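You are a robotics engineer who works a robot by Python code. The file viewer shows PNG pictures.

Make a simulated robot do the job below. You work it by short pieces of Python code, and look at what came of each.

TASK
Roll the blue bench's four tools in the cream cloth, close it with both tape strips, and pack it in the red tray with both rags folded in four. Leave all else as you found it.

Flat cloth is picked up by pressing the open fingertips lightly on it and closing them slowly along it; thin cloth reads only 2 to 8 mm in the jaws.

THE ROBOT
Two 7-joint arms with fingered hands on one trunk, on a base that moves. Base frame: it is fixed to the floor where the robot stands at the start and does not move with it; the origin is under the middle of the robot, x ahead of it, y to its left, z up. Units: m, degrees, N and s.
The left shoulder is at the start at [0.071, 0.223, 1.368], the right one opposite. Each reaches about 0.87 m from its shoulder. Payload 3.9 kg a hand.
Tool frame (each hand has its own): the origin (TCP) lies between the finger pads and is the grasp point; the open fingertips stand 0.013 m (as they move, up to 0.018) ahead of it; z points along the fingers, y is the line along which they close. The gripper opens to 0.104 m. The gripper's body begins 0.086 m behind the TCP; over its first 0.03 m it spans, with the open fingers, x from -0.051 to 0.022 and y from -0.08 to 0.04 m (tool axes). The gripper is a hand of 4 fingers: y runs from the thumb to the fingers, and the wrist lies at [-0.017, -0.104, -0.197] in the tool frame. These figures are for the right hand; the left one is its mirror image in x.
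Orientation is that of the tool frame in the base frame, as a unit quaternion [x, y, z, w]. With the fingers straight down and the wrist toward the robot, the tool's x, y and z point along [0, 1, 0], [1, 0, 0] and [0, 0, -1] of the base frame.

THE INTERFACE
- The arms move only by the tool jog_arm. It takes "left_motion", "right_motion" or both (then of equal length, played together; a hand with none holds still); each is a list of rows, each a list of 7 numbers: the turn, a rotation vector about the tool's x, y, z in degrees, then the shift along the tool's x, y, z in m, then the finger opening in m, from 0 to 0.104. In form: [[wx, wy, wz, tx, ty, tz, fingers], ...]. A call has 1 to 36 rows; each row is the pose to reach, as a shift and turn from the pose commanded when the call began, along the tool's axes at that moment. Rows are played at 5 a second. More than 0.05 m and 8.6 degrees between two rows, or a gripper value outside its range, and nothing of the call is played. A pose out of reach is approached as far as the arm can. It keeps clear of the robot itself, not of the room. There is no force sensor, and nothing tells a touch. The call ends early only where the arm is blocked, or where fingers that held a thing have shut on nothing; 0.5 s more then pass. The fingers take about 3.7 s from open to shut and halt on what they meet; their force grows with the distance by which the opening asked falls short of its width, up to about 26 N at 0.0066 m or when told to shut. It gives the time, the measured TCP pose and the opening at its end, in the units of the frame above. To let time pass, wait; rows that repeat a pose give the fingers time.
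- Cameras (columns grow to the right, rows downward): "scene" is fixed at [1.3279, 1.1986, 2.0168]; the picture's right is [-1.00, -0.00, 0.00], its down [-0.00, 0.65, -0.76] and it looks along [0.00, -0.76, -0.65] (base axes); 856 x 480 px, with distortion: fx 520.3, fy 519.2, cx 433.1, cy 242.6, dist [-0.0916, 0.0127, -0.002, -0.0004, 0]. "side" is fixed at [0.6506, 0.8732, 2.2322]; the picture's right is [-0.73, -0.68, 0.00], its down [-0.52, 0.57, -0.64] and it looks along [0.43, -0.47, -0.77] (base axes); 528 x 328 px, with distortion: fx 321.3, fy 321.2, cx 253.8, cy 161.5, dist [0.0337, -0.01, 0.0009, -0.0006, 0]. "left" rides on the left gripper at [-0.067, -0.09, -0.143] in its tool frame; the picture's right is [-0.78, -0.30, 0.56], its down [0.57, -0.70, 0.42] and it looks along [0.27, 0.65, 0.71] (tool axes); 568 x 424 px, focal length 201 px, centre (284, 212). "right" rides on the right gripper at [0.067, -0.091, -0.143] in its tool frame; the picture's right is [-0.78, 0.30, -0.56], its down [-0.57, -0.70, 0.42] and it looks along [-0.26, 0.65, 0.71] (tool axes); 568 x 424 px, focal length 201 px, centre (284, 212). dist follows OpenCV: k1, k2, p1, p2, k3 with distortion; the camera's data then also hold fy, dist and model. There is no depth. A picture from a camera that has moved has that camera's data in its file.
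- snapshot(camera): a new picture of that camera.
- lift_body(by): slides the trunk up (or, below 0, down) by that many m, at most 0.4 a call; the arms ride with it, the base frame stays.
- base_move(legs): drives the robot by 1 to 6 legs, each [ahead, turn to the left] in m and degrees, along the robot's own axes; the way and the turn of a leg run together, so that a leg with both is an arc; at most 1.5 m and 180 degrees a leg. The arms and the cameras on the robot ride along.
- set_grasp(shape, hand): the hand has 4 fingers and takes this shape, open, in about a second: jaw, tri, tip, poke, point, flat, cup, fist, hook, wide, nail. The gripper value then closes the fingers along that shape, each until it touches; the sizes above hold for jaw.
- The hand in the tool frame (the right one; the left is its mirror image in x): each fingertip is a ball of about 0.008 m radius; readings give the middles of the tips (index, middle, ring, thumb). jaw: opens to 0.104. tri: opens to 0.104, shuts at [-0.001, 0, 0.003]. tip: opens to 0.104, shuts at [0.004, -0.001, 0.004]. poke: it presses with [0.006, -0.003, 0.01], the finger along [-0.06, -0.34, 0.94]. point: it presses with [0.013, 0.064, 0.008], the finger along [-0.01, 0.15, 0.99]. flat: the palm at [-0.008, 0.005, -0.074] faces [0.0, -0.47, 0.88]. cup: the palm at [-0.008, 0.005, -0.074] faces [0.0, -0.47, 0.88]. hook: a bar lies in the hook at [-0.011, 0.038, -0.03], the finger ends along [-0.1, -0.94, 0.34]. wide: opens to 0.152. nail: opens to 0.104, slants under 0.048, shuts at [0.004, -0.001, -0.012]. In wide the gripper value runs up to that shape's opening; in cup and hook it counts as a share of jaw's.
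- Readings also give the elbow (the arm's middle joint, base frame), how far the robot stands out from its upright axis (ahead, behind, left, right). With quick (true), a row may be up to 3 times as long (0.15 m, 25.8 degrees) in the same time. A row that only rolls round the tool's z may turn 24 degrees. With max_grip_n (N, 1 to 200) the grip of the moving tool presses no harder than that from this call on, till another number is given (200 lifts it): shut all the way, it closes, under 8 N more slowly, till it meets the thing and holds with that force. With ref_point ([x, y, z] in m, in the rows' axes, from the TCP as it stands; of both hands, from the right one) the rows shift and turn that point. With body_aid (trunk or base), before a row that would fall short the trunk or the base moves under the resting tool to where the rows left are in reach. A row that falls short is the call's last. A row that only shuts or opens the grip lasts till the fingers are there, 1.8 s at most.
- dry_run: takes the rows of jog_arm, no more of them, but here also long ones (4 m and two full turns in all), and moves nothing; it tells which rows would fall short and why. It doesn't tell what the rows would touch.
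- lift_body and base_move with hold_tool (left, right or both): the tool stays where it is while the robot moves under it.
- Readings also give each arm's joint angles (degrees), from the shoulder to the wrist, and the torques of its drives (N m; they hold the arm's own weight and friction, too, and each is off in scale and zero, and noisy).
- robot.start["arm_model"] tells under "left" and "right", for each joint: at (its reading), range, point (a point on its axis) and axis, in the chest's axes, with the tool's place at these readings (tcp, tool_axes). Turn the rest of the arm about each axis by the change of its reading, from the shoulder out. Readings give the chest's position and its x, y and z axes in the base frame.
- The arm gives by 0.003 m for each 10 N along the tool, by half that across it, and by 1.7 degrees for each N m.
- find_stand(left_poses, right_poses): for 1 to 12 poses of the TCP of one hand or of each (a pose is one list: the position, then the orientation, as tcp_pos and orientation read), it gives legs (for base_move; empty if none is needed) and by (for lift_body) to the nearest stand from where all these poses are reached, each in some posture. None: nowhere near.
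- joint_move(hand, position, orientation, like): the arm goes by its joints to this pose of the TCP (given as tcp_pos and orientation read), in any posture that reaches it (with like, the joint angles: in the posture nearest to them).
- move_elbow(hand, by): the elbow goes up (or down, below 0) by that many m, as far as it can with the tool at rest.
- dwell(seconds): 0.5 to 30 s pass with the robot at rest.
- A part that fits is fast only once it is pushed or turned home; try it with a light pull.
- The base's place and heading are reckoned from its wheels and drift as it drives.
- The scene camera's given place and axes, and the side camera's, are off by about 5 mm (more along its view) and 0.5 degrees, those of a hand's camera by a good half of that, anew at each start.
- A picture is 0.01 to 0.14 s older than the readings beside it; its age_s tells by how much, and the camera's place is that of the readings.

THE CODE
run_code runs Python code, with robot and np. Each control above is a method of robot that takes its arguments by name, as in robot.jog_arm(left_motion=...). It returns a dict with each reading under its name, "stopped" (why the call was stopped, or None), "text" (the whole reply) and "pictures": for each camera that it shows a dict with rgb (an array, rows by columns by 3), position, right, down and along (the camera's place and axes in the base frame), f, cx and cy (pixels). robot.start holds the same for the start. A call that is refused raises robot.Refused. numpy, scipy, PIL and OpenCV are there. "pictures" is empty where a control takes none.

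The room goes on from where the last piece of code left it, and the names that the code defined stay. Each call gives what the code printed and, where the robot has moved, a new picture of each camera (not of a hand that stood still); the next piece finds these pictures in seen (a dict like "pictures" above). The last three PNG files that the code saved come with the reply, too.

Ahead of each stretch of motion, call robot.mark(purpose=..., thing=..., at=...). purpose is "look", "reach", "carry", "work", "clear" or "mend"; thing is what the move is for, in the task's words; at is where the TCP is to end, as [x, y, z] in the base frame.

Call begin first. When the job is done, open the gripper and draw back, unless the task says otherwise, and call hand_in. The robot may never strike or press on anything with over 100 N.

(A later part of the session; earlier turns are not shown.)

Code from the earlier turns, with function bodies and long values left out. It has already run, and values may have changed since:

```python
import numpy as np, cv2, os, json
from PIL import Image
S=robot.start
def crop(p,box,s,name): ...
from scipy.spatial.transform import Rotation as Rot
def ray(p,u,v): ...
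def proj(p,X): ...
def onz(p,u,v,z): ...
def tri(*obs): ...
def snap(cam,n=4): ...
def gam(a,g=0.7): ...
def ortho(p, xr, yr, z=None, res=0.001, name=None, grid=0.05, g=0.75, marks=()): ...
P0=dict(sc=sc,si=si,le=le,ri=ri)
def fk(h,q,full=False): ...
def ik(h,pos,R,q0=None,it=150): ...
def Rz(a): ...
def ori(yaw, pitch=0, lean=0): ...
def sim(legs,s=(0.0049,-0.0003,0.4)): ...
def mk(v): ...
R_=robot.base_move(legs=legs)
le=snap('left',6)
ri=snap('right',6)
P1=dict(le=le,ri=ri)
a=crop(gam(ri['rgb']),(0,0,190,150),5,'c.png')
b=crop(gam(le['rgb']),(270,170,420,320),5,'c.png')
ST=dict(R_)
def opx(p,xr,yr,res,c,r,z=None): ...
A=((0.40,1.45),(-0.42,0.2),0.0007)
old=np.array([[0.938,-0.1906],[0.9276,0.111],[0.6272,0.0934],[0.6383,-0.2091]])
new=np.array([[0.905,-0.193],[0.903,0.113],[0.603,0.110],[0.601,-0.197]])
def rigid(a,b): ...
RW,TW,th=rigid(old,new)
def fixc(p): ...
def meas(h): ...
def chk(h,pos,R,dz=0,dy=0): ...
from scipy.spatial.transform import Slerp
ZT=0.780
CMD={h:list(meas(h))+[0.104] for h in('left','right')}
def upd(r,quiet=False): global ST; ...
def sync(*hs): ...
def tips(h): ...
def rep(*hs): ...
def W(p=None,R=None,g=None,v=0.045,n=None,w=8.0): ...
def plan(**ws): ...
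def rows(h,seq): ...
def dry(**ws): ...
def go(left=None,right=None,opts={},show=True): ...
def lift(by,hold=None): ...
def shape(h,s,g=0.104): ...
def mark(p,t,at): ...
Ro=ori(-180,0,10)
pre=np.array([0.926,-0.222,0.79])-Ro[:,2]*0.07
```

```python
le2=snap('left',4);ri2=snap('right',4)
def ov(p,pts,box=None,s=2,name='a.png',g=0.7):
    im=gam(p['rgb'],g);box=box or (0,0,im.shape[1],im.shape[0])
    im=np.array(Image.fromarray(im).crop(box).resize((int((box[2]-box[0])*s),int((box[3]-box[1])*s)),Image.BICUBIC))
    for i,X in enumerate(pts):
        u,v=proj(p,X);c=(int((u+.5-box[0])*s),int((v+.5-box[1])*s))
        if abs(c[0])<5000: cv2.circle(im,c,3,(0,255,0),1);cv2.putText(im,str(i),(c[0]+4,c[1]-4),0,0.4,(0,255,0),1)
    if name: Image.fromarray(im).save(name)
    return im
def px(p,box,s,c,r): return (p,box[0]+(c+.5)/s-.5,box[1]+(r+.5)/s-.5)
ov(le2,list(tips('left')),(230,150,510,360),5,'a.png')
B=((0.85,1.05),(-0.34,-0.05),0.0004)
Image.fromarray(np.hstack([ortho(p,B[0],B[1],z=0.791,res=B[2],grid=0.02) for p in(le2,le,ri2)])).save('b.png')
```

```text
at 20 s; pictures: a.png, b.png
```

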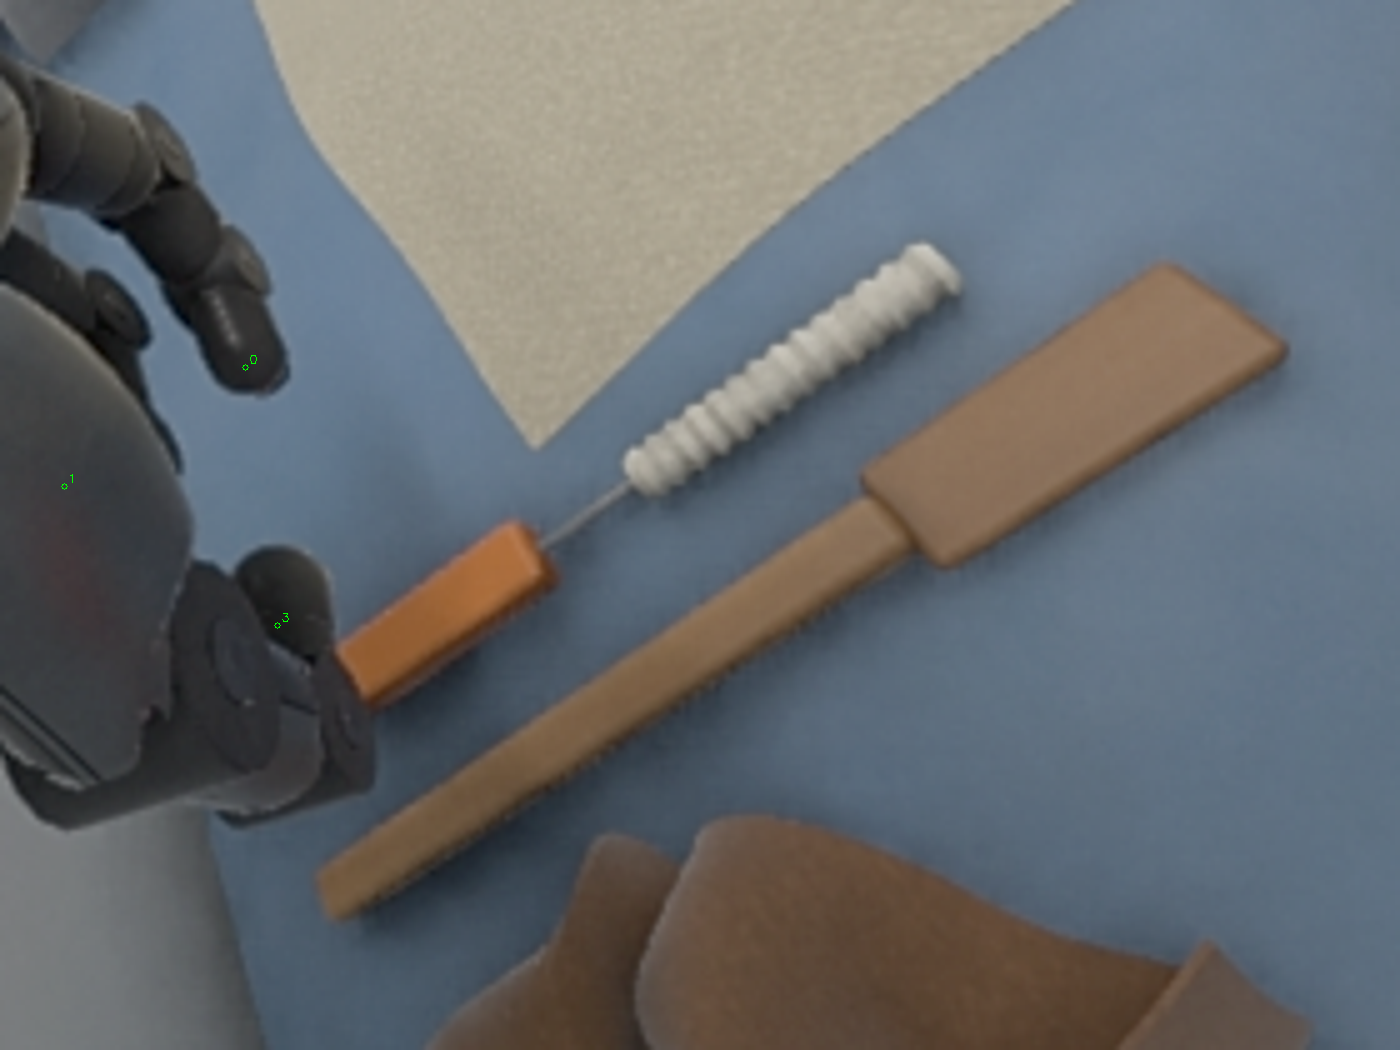

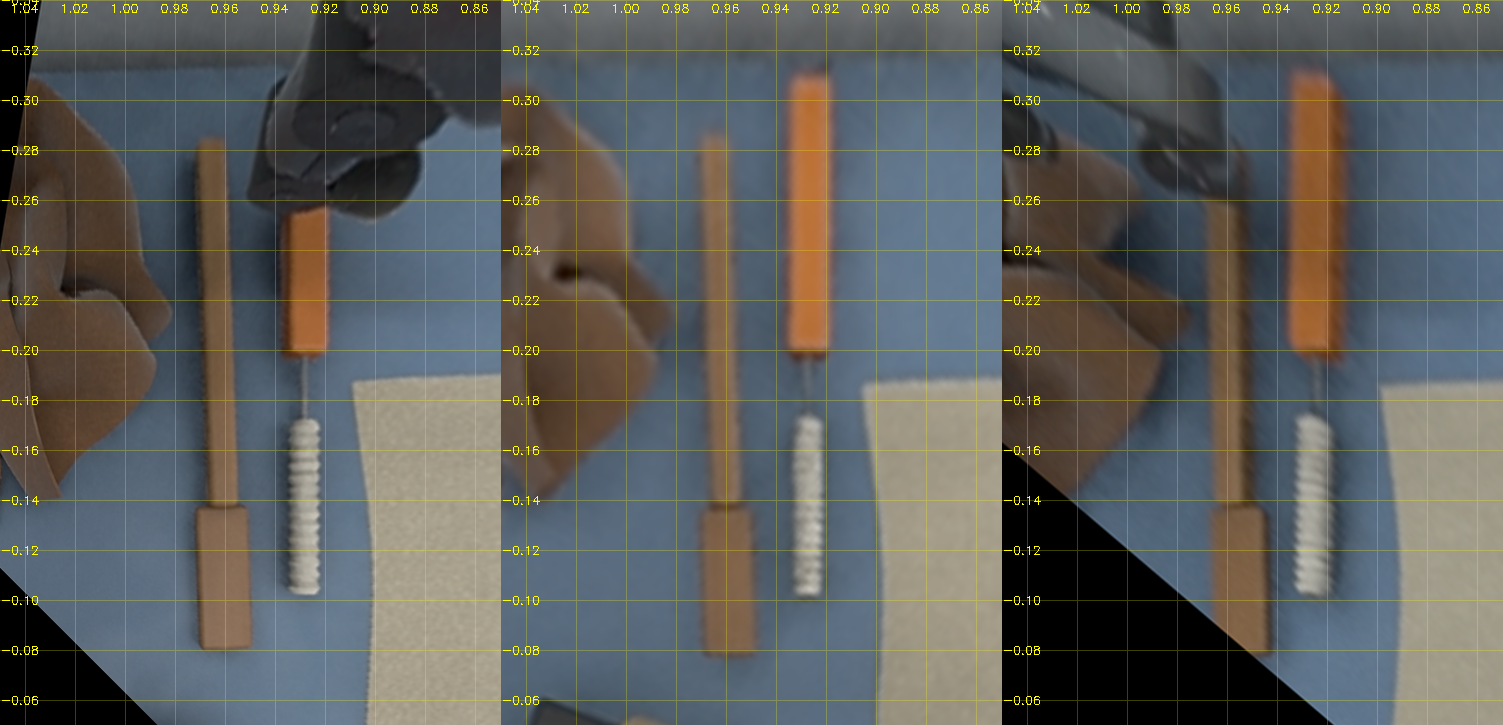

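```python
NM={'left':np.array([-0.004,-0.001,-0.013]),'right':np.array([0.004,-0.001,-0.013])}
def nailp(h,X,R): return np.array(X,float)-R@NM[h]
Ro=ori(-180.5,0,10)
t=nailp('left',[0.927,-0.230,0.7885],Ro)
mark('reach','orange brush',t)
go(left=[W(t+[0,0,0.02],Ro,0.026,v=0.025),W(t,v=0.007)]);print(ST['left_fingertips'])
le3=snap('left',3);ov(le3,list(tips('left')),(230,150,430,330),5,'a.png');
```

```text
left joints allow a turn about the tool's z of: [10.0, -90.0]
left p [ 0.9249 -0.2361  0.7785] err mm [-1.   0.1  2.1] deg [-0.1 -0.   0.1] gap 0.0256 
   q [49.5, 12.1, -27.2, 46.0, 67.2, -67.6, -81.7] tq [14.61, 1.92, 2.93, 5.1, -0.31, 0.16, 0.03] elb [1.0818, 0.1188, 1.0549] 
   tips [[0.9041, -0.2245, 0.7878], [0.928, -0.2385, 0.8252], [0.9319, -0.256, 0.8373], [0.9468, -0.2342, 0.7927]]
chest [0.8337, 0.4292, 1.2187] t 21.5
[[-0.0096, 0.0209, -0.0112], [0.0105, -0.0031, -0.0456], [0.0298, -0.0072, -0.0544], [0.0004, -0.0219, -0.0143]]
at 21 s; pictures: scene, left, side, a.png
```

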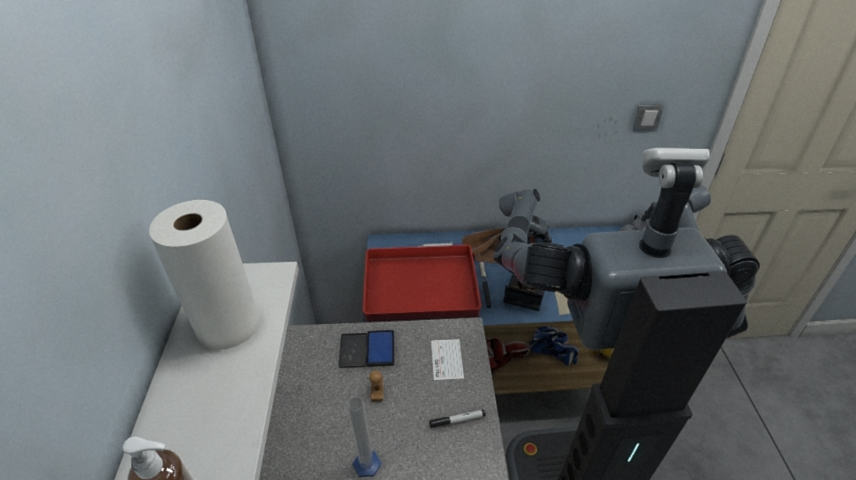

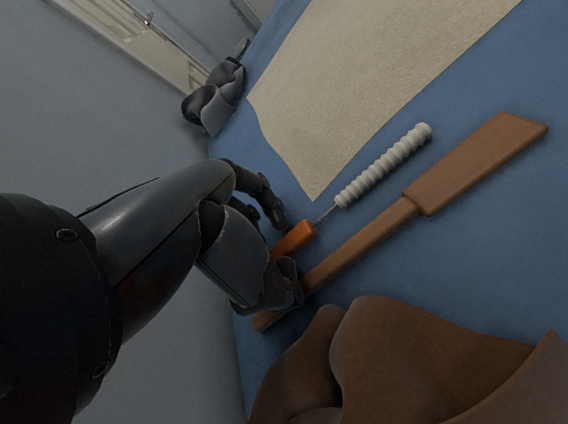

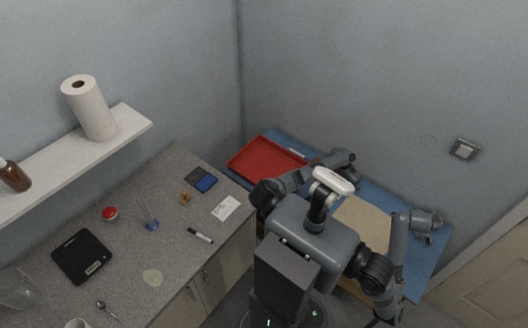

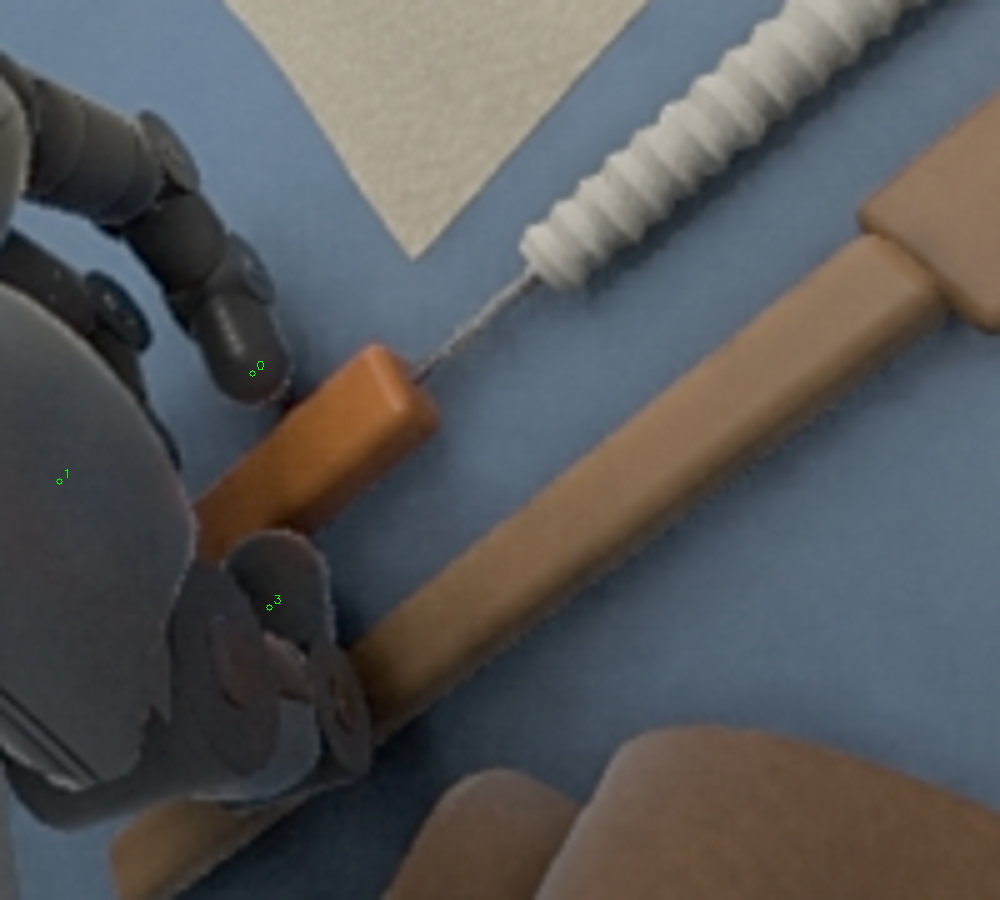

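```python
go(left=[W(g=0.0)],opts=dict(max_grip_n=5));print(ST['left_fingertips'])
t=CMD['left'][0]
mark('carry','orange brush',t+[0,0.015,0.05])
go(left=[W(t+[0,0,0.024],v=0.008),W(t+[0,0.015,0.05],v=0.02)]);print(ST['left_fingertips'])
le3=snap('left',3);ov(le3,list(tips('left')),(230,130,480,330),4,'a.png');
```

```text
left joints allow a turn about the tool's z of: [10.0, -90.0]
left p [ 0.9254 -0.2359  0.7767] err mm [-0.5  0.3  0.3] deg [ 0.1 -0.   0.1] gap 0.013 
   q [49.5, 12.0, -27.2, 45.8, 67.3, -67.6, -81.8] tq [15.49, 2.85, 3.71, 5.95, -0.17, 0.03, 0.06] elb [1.0821, 0.12, 1.055] 
   tips [[0.9141, -0.2258, 0.7868], [0.9291, -0.2383, 0.8284], [0.9322, -0.2554, 0.8399], [0.9424, -0.2333, 0.7913]]
chest [0.8337, 0.4286, 1.2182] t 22.8
[[-0.0081, 0.0114, -0.0117], [0.0112, -0.0037, -0.0505], [0.03, -0.007, -0.0589], [-0.0002, -0.017, -0.0148]]
left joints allow a turn about the tool's z of: [30.0, -90.0]
left p [ 0.9257 -0.2209  0.8253] err mm [-0.2  0.3 -1.1] deg [0.1 0.1 0.2] gap 0.0101 
   q [43.7, 16.7, -26.1, 64.5, 64.5, -74.0, -71.6] tq [17.15, 1.59, 5.17, 6.08, -0.04, 0.37, 0.03] elb [1.111, 0.1388, 1.0371] 
   tips [[0.916, -0.211, 0.8361], [0.9283, -0.2229, 0.8808], [0.9307, -0.2405, 0.8924], [0.9423, -0.2188, 0.8381]]
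chest [0.8337, 0.4281, 1.2182] t 24.3
[[-0.0079, 0.0098, -0.0123], [0.0115, -0.0025, -0.0543], [0.0308, -0.0049, -0.0628], [0.0001, -0.0166, -0.013]]
at 24 s; pictures: scene, left, side, a.png
```

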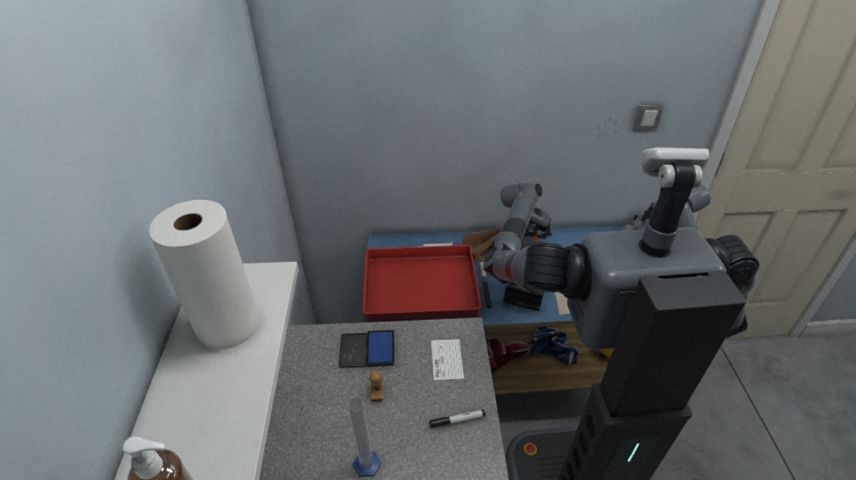

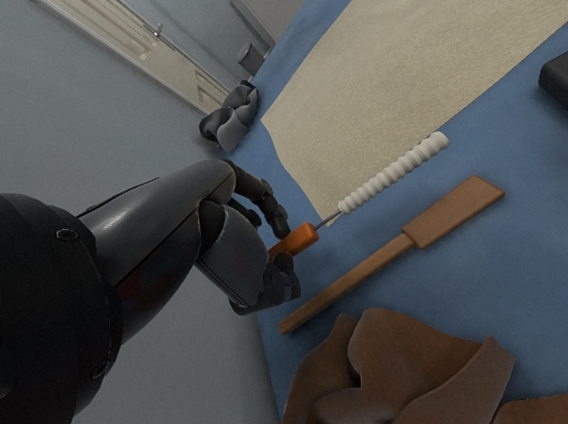

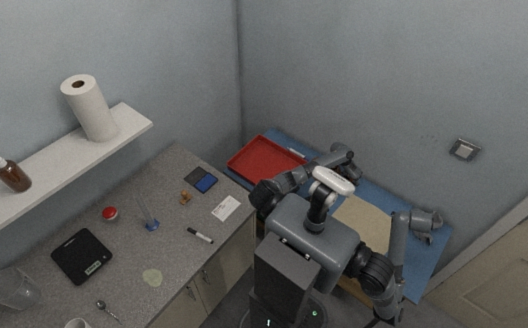

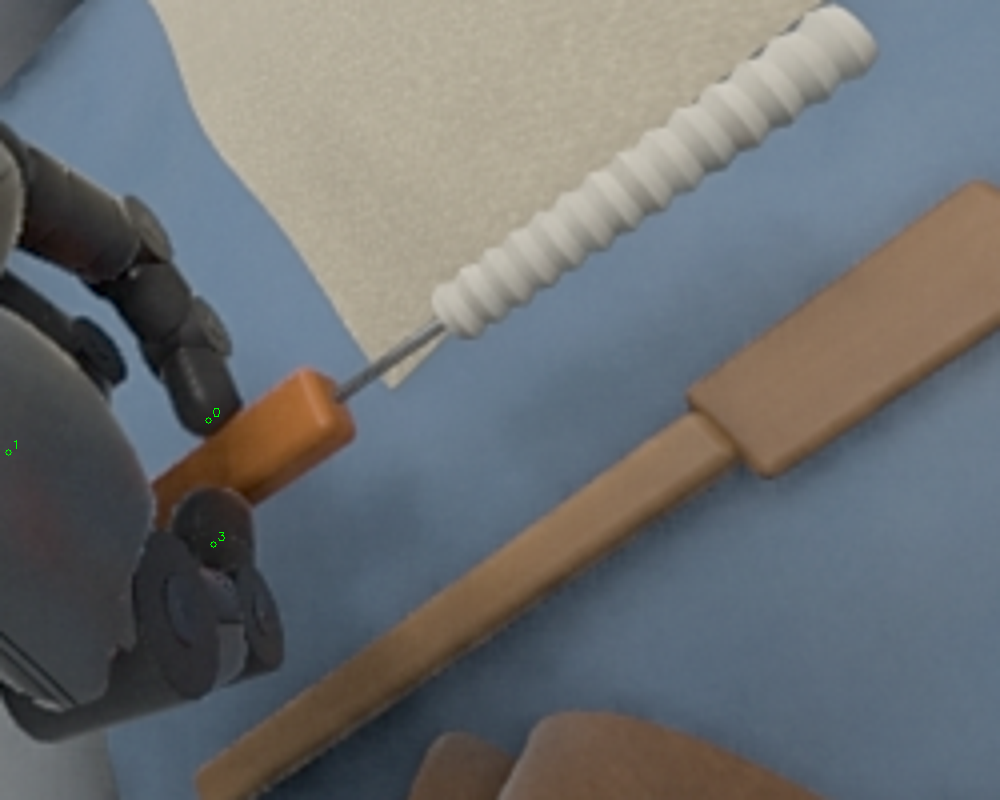

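```python
Rp=ori(-90,0,0)
Rp=Rz(90.5)@Ro
t=nailp('left',[0.781,0.004,0.790],Rp)
mark('carry','orange brush',t)
ws=[W([0.88,-0.16,0.85],Rz(25)@Ro),W(t+[0.01,-0.03,0.055],Rz(80)@Ro),W(t+[0,0,0.03],Rp,v=0.02)]
dry(left=ws+[W(t)])
go(left=ws)
le3=snap('left',3);ri3=snap('right',3)
ov(le3,list(tips('left')),(200,80,520,380),3,'a.png');ov(ri3,list(tips('left')),(0,0,300,424),3,'b.png');
```

```text
dry 15 rows: every row is in reach
left fingertips at the last pose, as now bent (base frame): [[0.777, -0.007, 0.788], [0.788, 0.006, 0.834], [0.805, 0.008, 0.845], [0.784, 0.02, 0.791]]
left joints allow a turn about the tool's z of: [260.0, -20.0]
left p [0.7868 0.0029 0.8076] err mm [-0.4 -0.1 -0.3] deg [ 0.   0.1 -0.1] gap 0.0101 
   q [15.1, 5.7, -65.7, 99.3, -21.8, -92.3, 61.8] tq [7.79, -6.75, 3.24, 7.28, -1.22, 0.23, 0.01] elb [1.0631, 0.2799, 0.941] 
   tips [[0.7769, -0.0069, 0.8184], [0.7888, 0.0054, 0.8631], [0.8064, 0.0077, 0.8748], [0.7847, 0.0195, 0.8204]]
chest [0.834, 0.4283, 1.2178] t 27.7
at 28 s; pictures: scene, left, side, a.png, b.png
```

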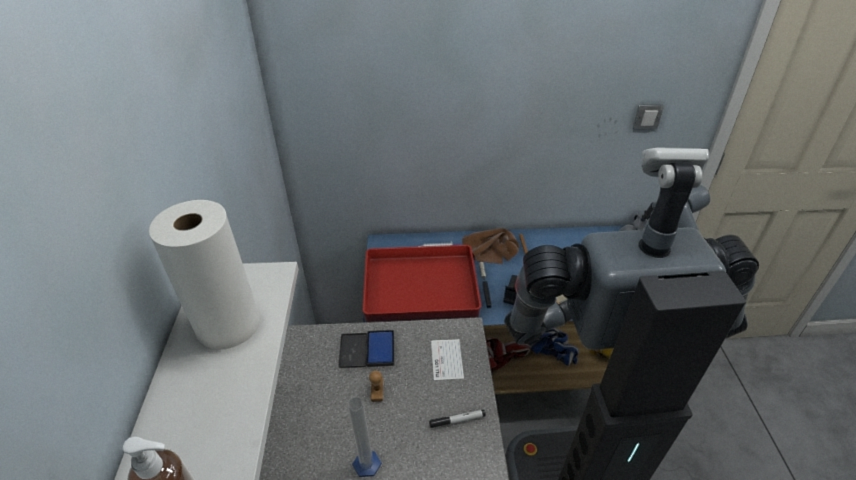

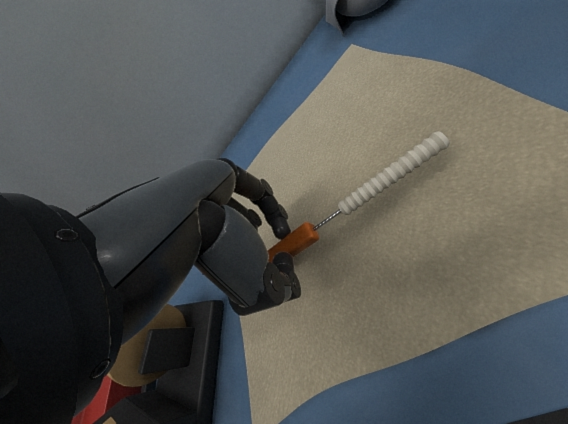

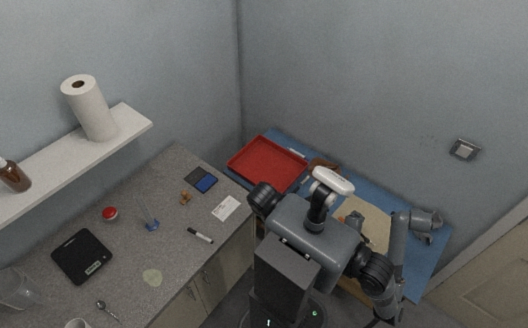

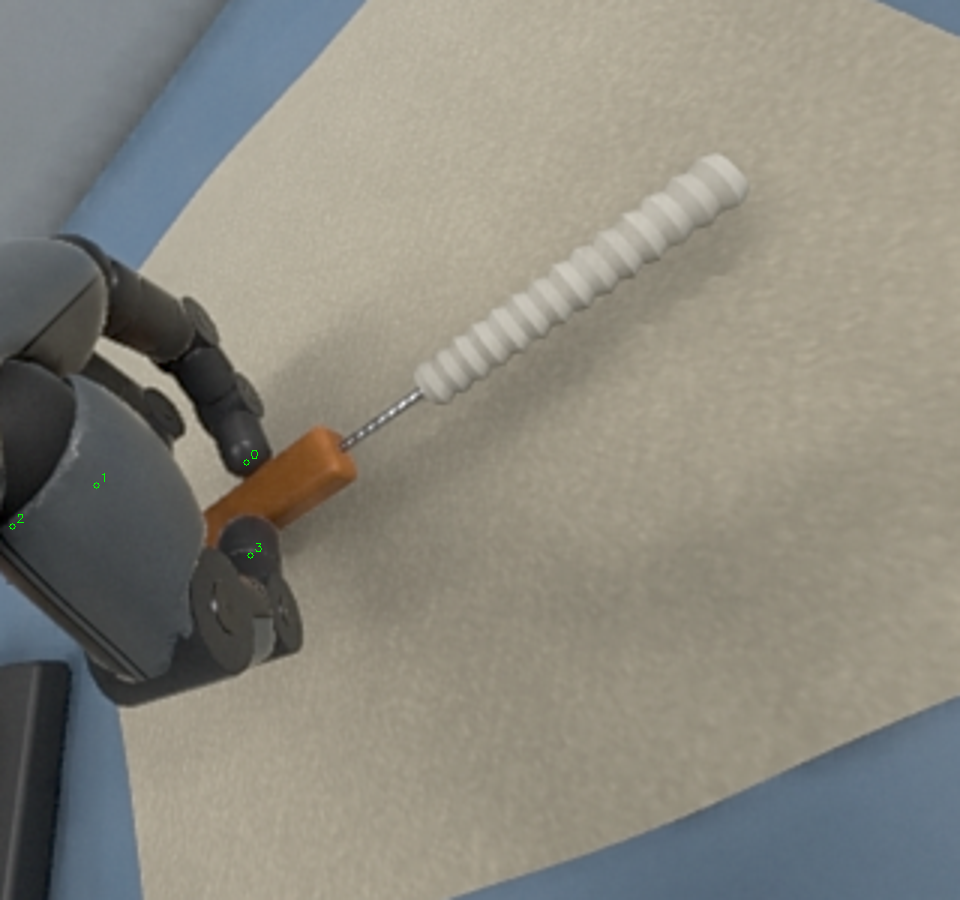

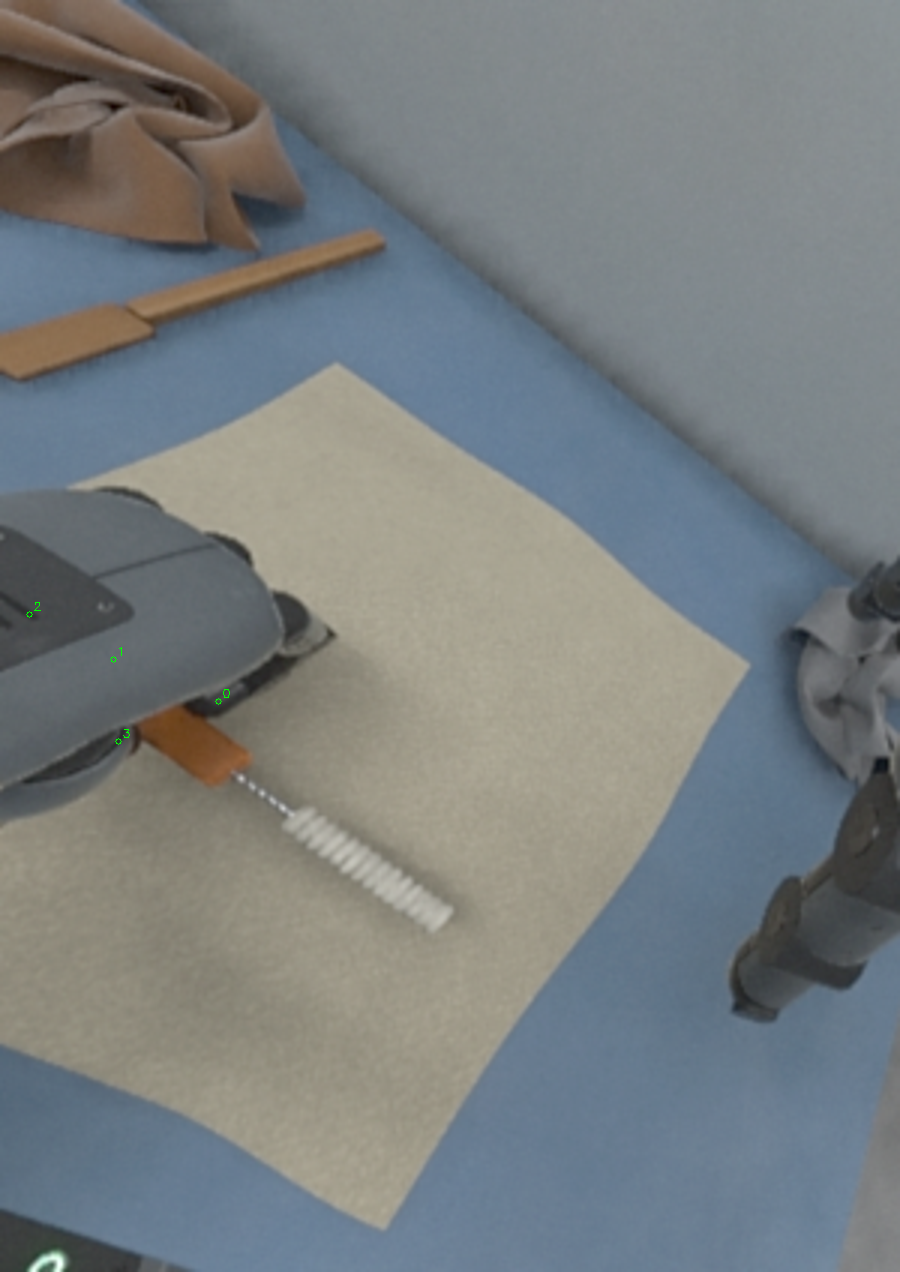

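```python
bl=(200,80,520,380);br=(0,0,300,424)
a=tri(px(le3,bl,3,728,172),px(ri3,br,3,445,922));b=tri(px(le3,bl,3,343,444),px(ri3,br,3,232,772));print(a,b)
print(tri((le3,351,44),px(ri3,br,3,750,665)))
d=b[0]-a[0];yaw=np.degrees(np.arctan2(d[1],d[0]));print('yaw',yaw,'tilt',np.degrees(np.arcsin(d[2]/np.linalg.norm(d))))
Rp2=Rz(0.5-yaw)@Rp
t=nailp('left',[0.781,0.004,0.7915],Rp2)
go(left=[W(t,Rp2,v=0.008)])
mark('clear','orange brush',t+[0,0,0.06])
go(left=[W(g=0.026),W(t+[0,0,0.03],v=0.015)])
le3=snap('left',3);ri3=snap('right',3)
CL=((0.56,0.96),(-0.24,0.16))
Image.fromarray(np.hstack([ortho(p,*CL,z=0.79,res=0.0006) for p in(le3,ri3)])).save('a.png')
```

```text
(array([0.656 , 0.0207, 0.8218]), [0.0008, 0.0008]) (array([0.7501, 0.0105, 0.8188]), [0.0028, 0.0028])
(array([ 0.602 , -0.1956,  0.7805]), [0.0008, 0.0008])
yaw -6.186440752367827 tilt -1.8154002380293808
left joints allow a turn about the tool's z of: [260.0, -20.0]
left p [0.7861 0.0042 0.7795] err mm [-1.2  0.5  0.1] deg [0.1 0.  0. ] gap 0.0097 
   q [13.9, 3.0, -65.8, 92.5, -24.5, -92.1, 68.6] tq [6.56, -6.15, 2.83, 7.68, -1.35, 0.22, 0.08] elb [1.0488, 0.2861, 0.9391] 
   tips [[0.7774, -0.0067, 0.7902], [0.7877, 0.0068, 0.835], [0.8048, 0.0112, 0.8467], [0.7829, 0.02, 0.7922]]
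chest [0.8336, 0.4284, 1.2178] t 28.9
left joints allow a turn about the tool's z of: [260.0, -10.0]
left p [0.7864 0.0036 0.809 ] err mm [-0.9 -0.1 -0.4] deg [-0.   0.1 -0. ] gap 0.0263 
   q [14.4, 2.3, -64.6, 96.5, -24.5, -95.9, 65.7] tq [7.76, -7.06, 2.86, 7.22, -1.27, 0.11, 0.01] elb [1.0458, 0.284, 0.94] 
   tips [[0.7783, -0.0167, 0.819], [0.7887, 0.0081, 0.8562], [0.8056, 0.0134, 0.8679], [0.782, 0.0249, 0.8211]]
chest [0.8338, 0.4284, 1.2178] t 30.8
at 31 s; pictures: scene, left, side, a.png
```

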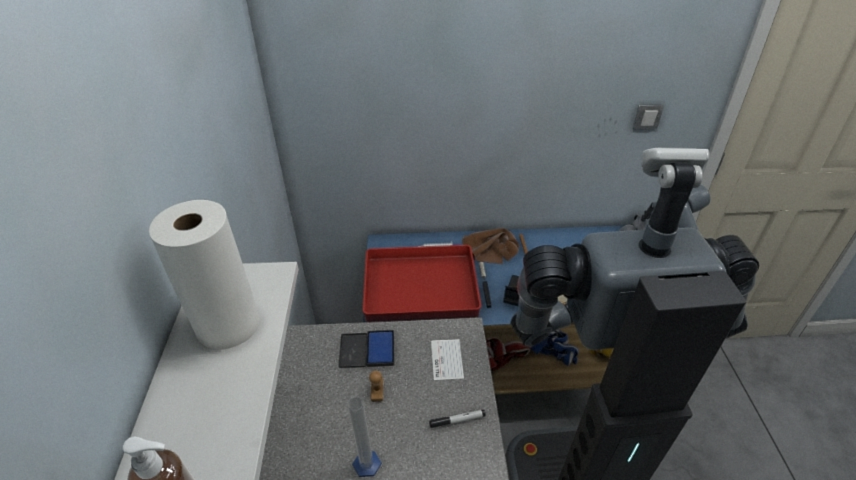

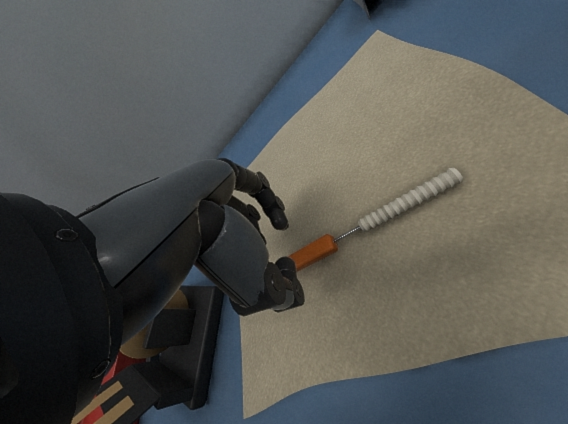

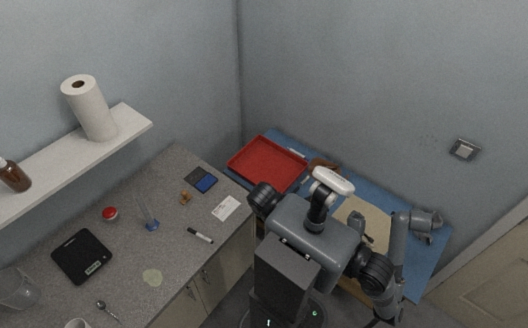

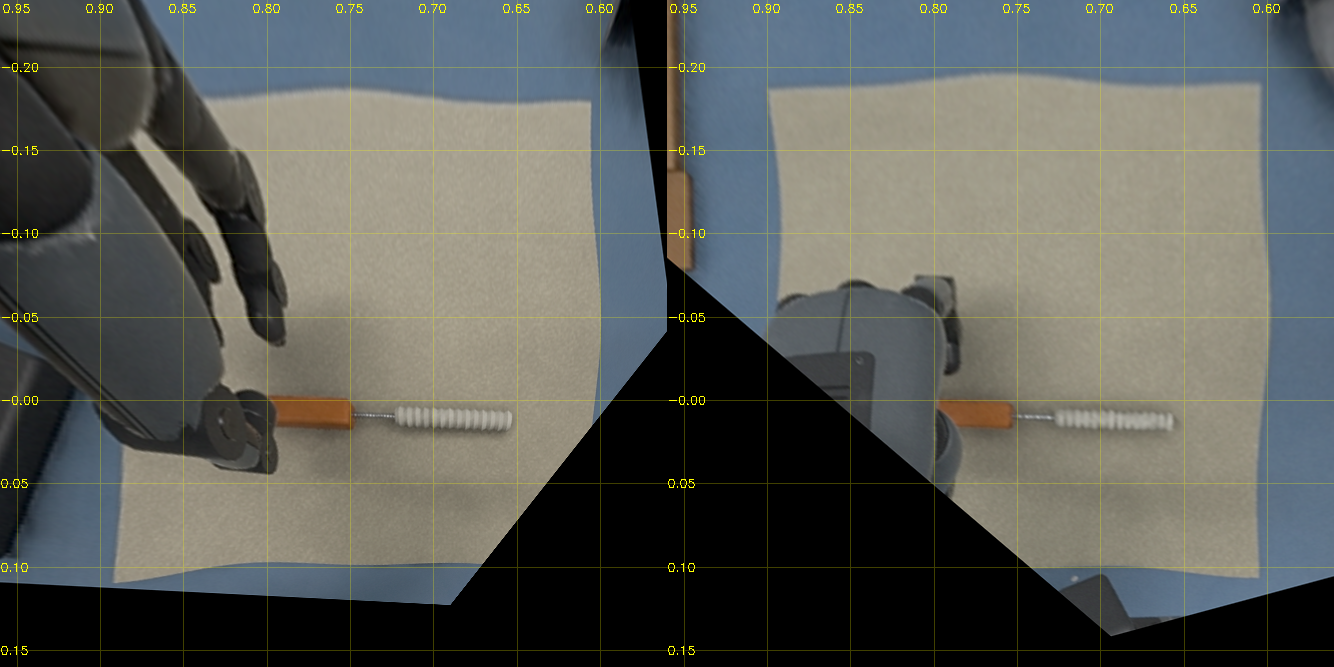

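```python
def plane(p,o,ex,ey,xr,yr,res,grid=0.01,g=0.6,marks=()):
    xs=np.arange(xr[0],xr[1],res);ys=np.arange(yr[0],yr[1],res);X,Y=np.meshgrid(xs,ys)
    uv=proj(p,np.array(o)+X[...,None]*np.array(ex)+Y[...,None]*np.array(ey)).astype(np.float32)
    im=cv2.remap(gam(p['rgb'],g),uv[...,0],uv[...,1],cv2.INTER_CUBIC).copy();o2=im.copy()
    for x in np.arange(np.ceil(xr[0]/grid)*grid,xr[1],grid):
        c=int(round((x-xr[0])/res));cv2.line(o2,(c,0),(c,im.shape[0]),(255,255,0),1)
    for y in np.arange(np.ceil(yr[0]/grid)*grid,yr[1],grid):
        c=int(round((y-yr[0])/res));cv2.line(o2,(0,c),(im.shape[1],c),(255,255,0),1)
    im=cv2.addWeighted(o2,0.25,im,0.75,0)
    for x in np.arange(np.ceil(xr[0]/grid)*grid,xr[1],grid): cv2.putText(im,'%d'%round(x*1000),(int((x-xr[0])/res)-10,12),0,0.35,(255,255,0),1)
    for y in np.arange(np.ceil(yr[0]/grid)*grid,yr[1],grid): cv2.putText(im,'%d'%round(y*1000),(0,int((y-yr[0])/res)+4),0,0.35,(255,255,0),1)
    for m in marks: cv2.circle(im,(int((m[0]-xr[0])/res),int((m[1]-yr[0])/res)),int(0.008/res),(0,255,0),1)
    return im
p_,R_l=meas('left');ft=np.array(ST['left_fingertips'])
a=plane(le3,p_+R_l[:,0]*-0.011,R_l[:,1],R_l[:,2],(-0.08,0.09),(-0.1,0.02),0.00025,marks=[ft[0,1:],ft[3,1:]])
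b=plane(le3,p_,R_l[:,1],R_l[:,2],(-0.08,0.09),(-0.1,0.02),0.00025,marks=[ft[0,1:],ft[3,1:]])
f0=np.array(S['left_fingertips']);p0=np.array(S['left_tcp_pos']);R0=Rot.from_quat(S['left_orientation']).as_matrix()
c=plane(P0['le'],p0+R0[:,0]*-0.011,R0[:,1],R0[:,2],(-0.08,0.09),(-0.1,0.02),0.00025,marks=[f0[0,1:],f0[3,1:]])
d=plane(P0['sc'],p0,R0[:,1],R0[:,2],(-0.16,0.18),(-0.22,0.02),0.0005,grid=0.02,marks=[f0[0,1:],f0[3,1:]])
Image.fromarray(np.vstack([np.hstack([a,b]),np.hstack([c,d[:c.shape[0],:c.shape[1]]])])).save('a.png')
B=((1.0,1.22),(-0.16,0.14))
Image.fromarray(np.hstack([ortho(P1['le'],*B,z=z,res=0.0004,grid=0.02) for z in(0.791,0.827)])).save('b.png')
```

```text
at 31 s; pictures: a.png, b.png
```

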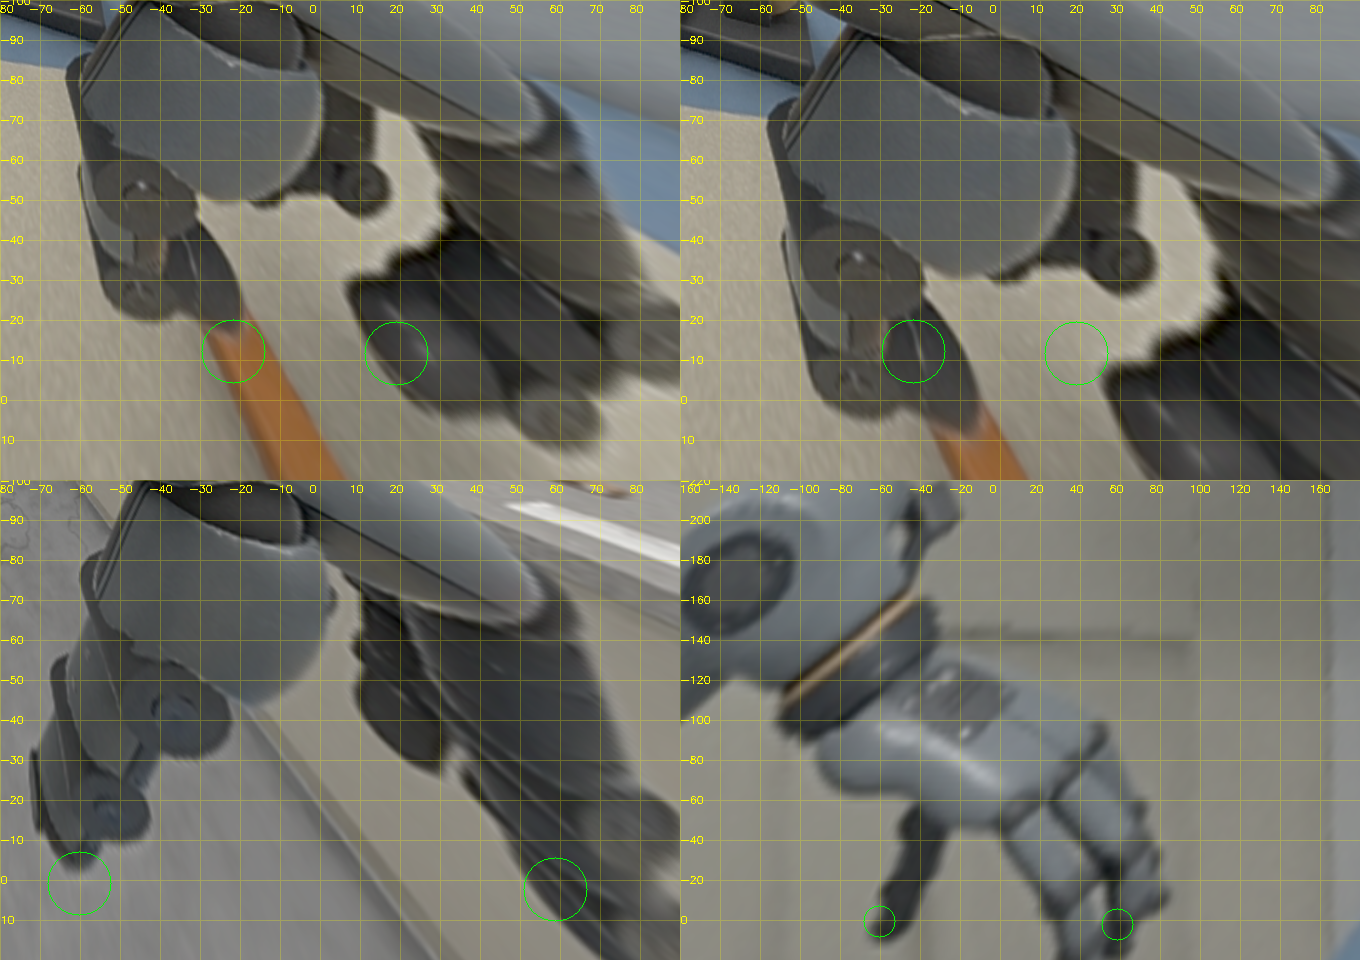

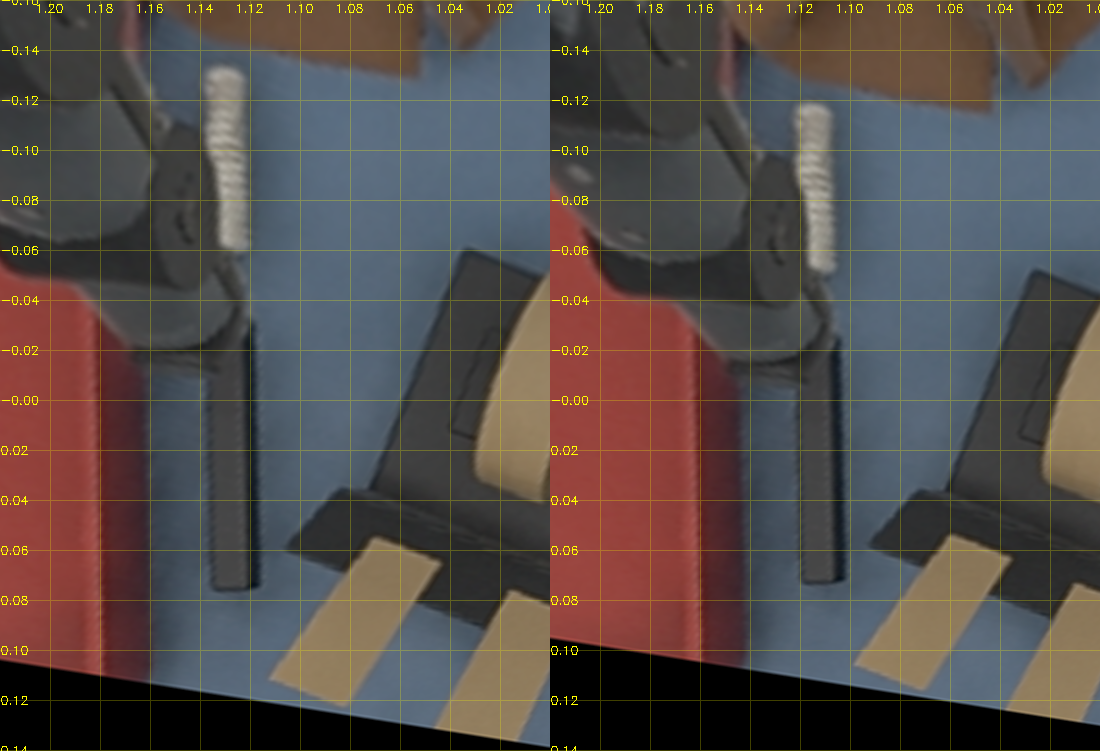

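```python
def tipat(h,k,X,R): return np.array(X,float)-R@np.array(ST[h+'_fingertips'])[k]
Rd=ori(-180,-12)
t=tipat('left',3,[1.131,-0.008,0.7985],Rd)
mark('reach','dark brush',t+[0,0,0.04])
lift(0.045)
ws=[W([0.86,-0.03,0.93],ori(-105,-4,4)),W([1.02,-0.04,0.94],ori(-150,-10)),W(t+[-0.01,-0.01,0.12],Rd),W(t+[0,0,0.045],Rd,v=0.03)]
dry(left=ws)
for w in ws: print(chk('left',w['p'],w['R']))
go(left=ws)
le3=snap('left',3)
ov(le3,list(tips('left')),(150,100,500,424),3,'a.png')
Image.fromarray(np.hstack([ortho(le3,(1.0,1.22),(-0.16,0.14),z=z,res=0.0004,grid=0.02) for z in(0.791,0.827)])).save('b.png')
```

```text
dry 16 rows: every row is in reach
left fingertips at the last pose, as now bent (base frame): [[1.09, 0.001, 0.833], [1.106, -0.019, 0.872], [1.108, -0.038, 0.881], [1.131, -0.008, 0.844]]
(array([ 16.,  17., -49., 120.,  -0., -92.,  38.]), 0.0, array([1.12, 0.27, 1.  ]))
(array([ 17.,  49., -27., 123.,  61., -79., -14.]), 0.0, array([1.27, 0.27, 1.08]))
(array([ 21.,  67., -34., 116.,  86., -72., -53.]), 0.0, array([1.32, 0.28, 1.16]))
(array([ 25.,  69., -50., 110.,  86., -60., -58.]), 0.0, array([1.32, 0.27, 1.17]))
left joints allow a turn about the tool's z of: [160.0, -150.0]
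left p [ 1.1119 -0.0078  0.8265] err mm [-0.4  0.  -0.6] deg [ 0.3  0.2 -0.1] gap 0.0263 
   q [8.7, 49.1, -24.2, 108.3, 70.4, -80.1, -62.2] tq [8.96, 6.25, 7.33, 5.09, -0.38, 0.22, 0.07] elb [1.272, 0.3121, 1.071] 
   tips [[1.0907, 0.0007, 0.834], [1.1066, -0.0189, 0.8723], [1.1081, -0.038, 0.8814], [1.1307, -0.0081, 0.8429]]
chest [0.834, 0.4282, 1.2626] t 35.7
at 36 s; pictures: scene, right, left, side, a.png, b.png
```

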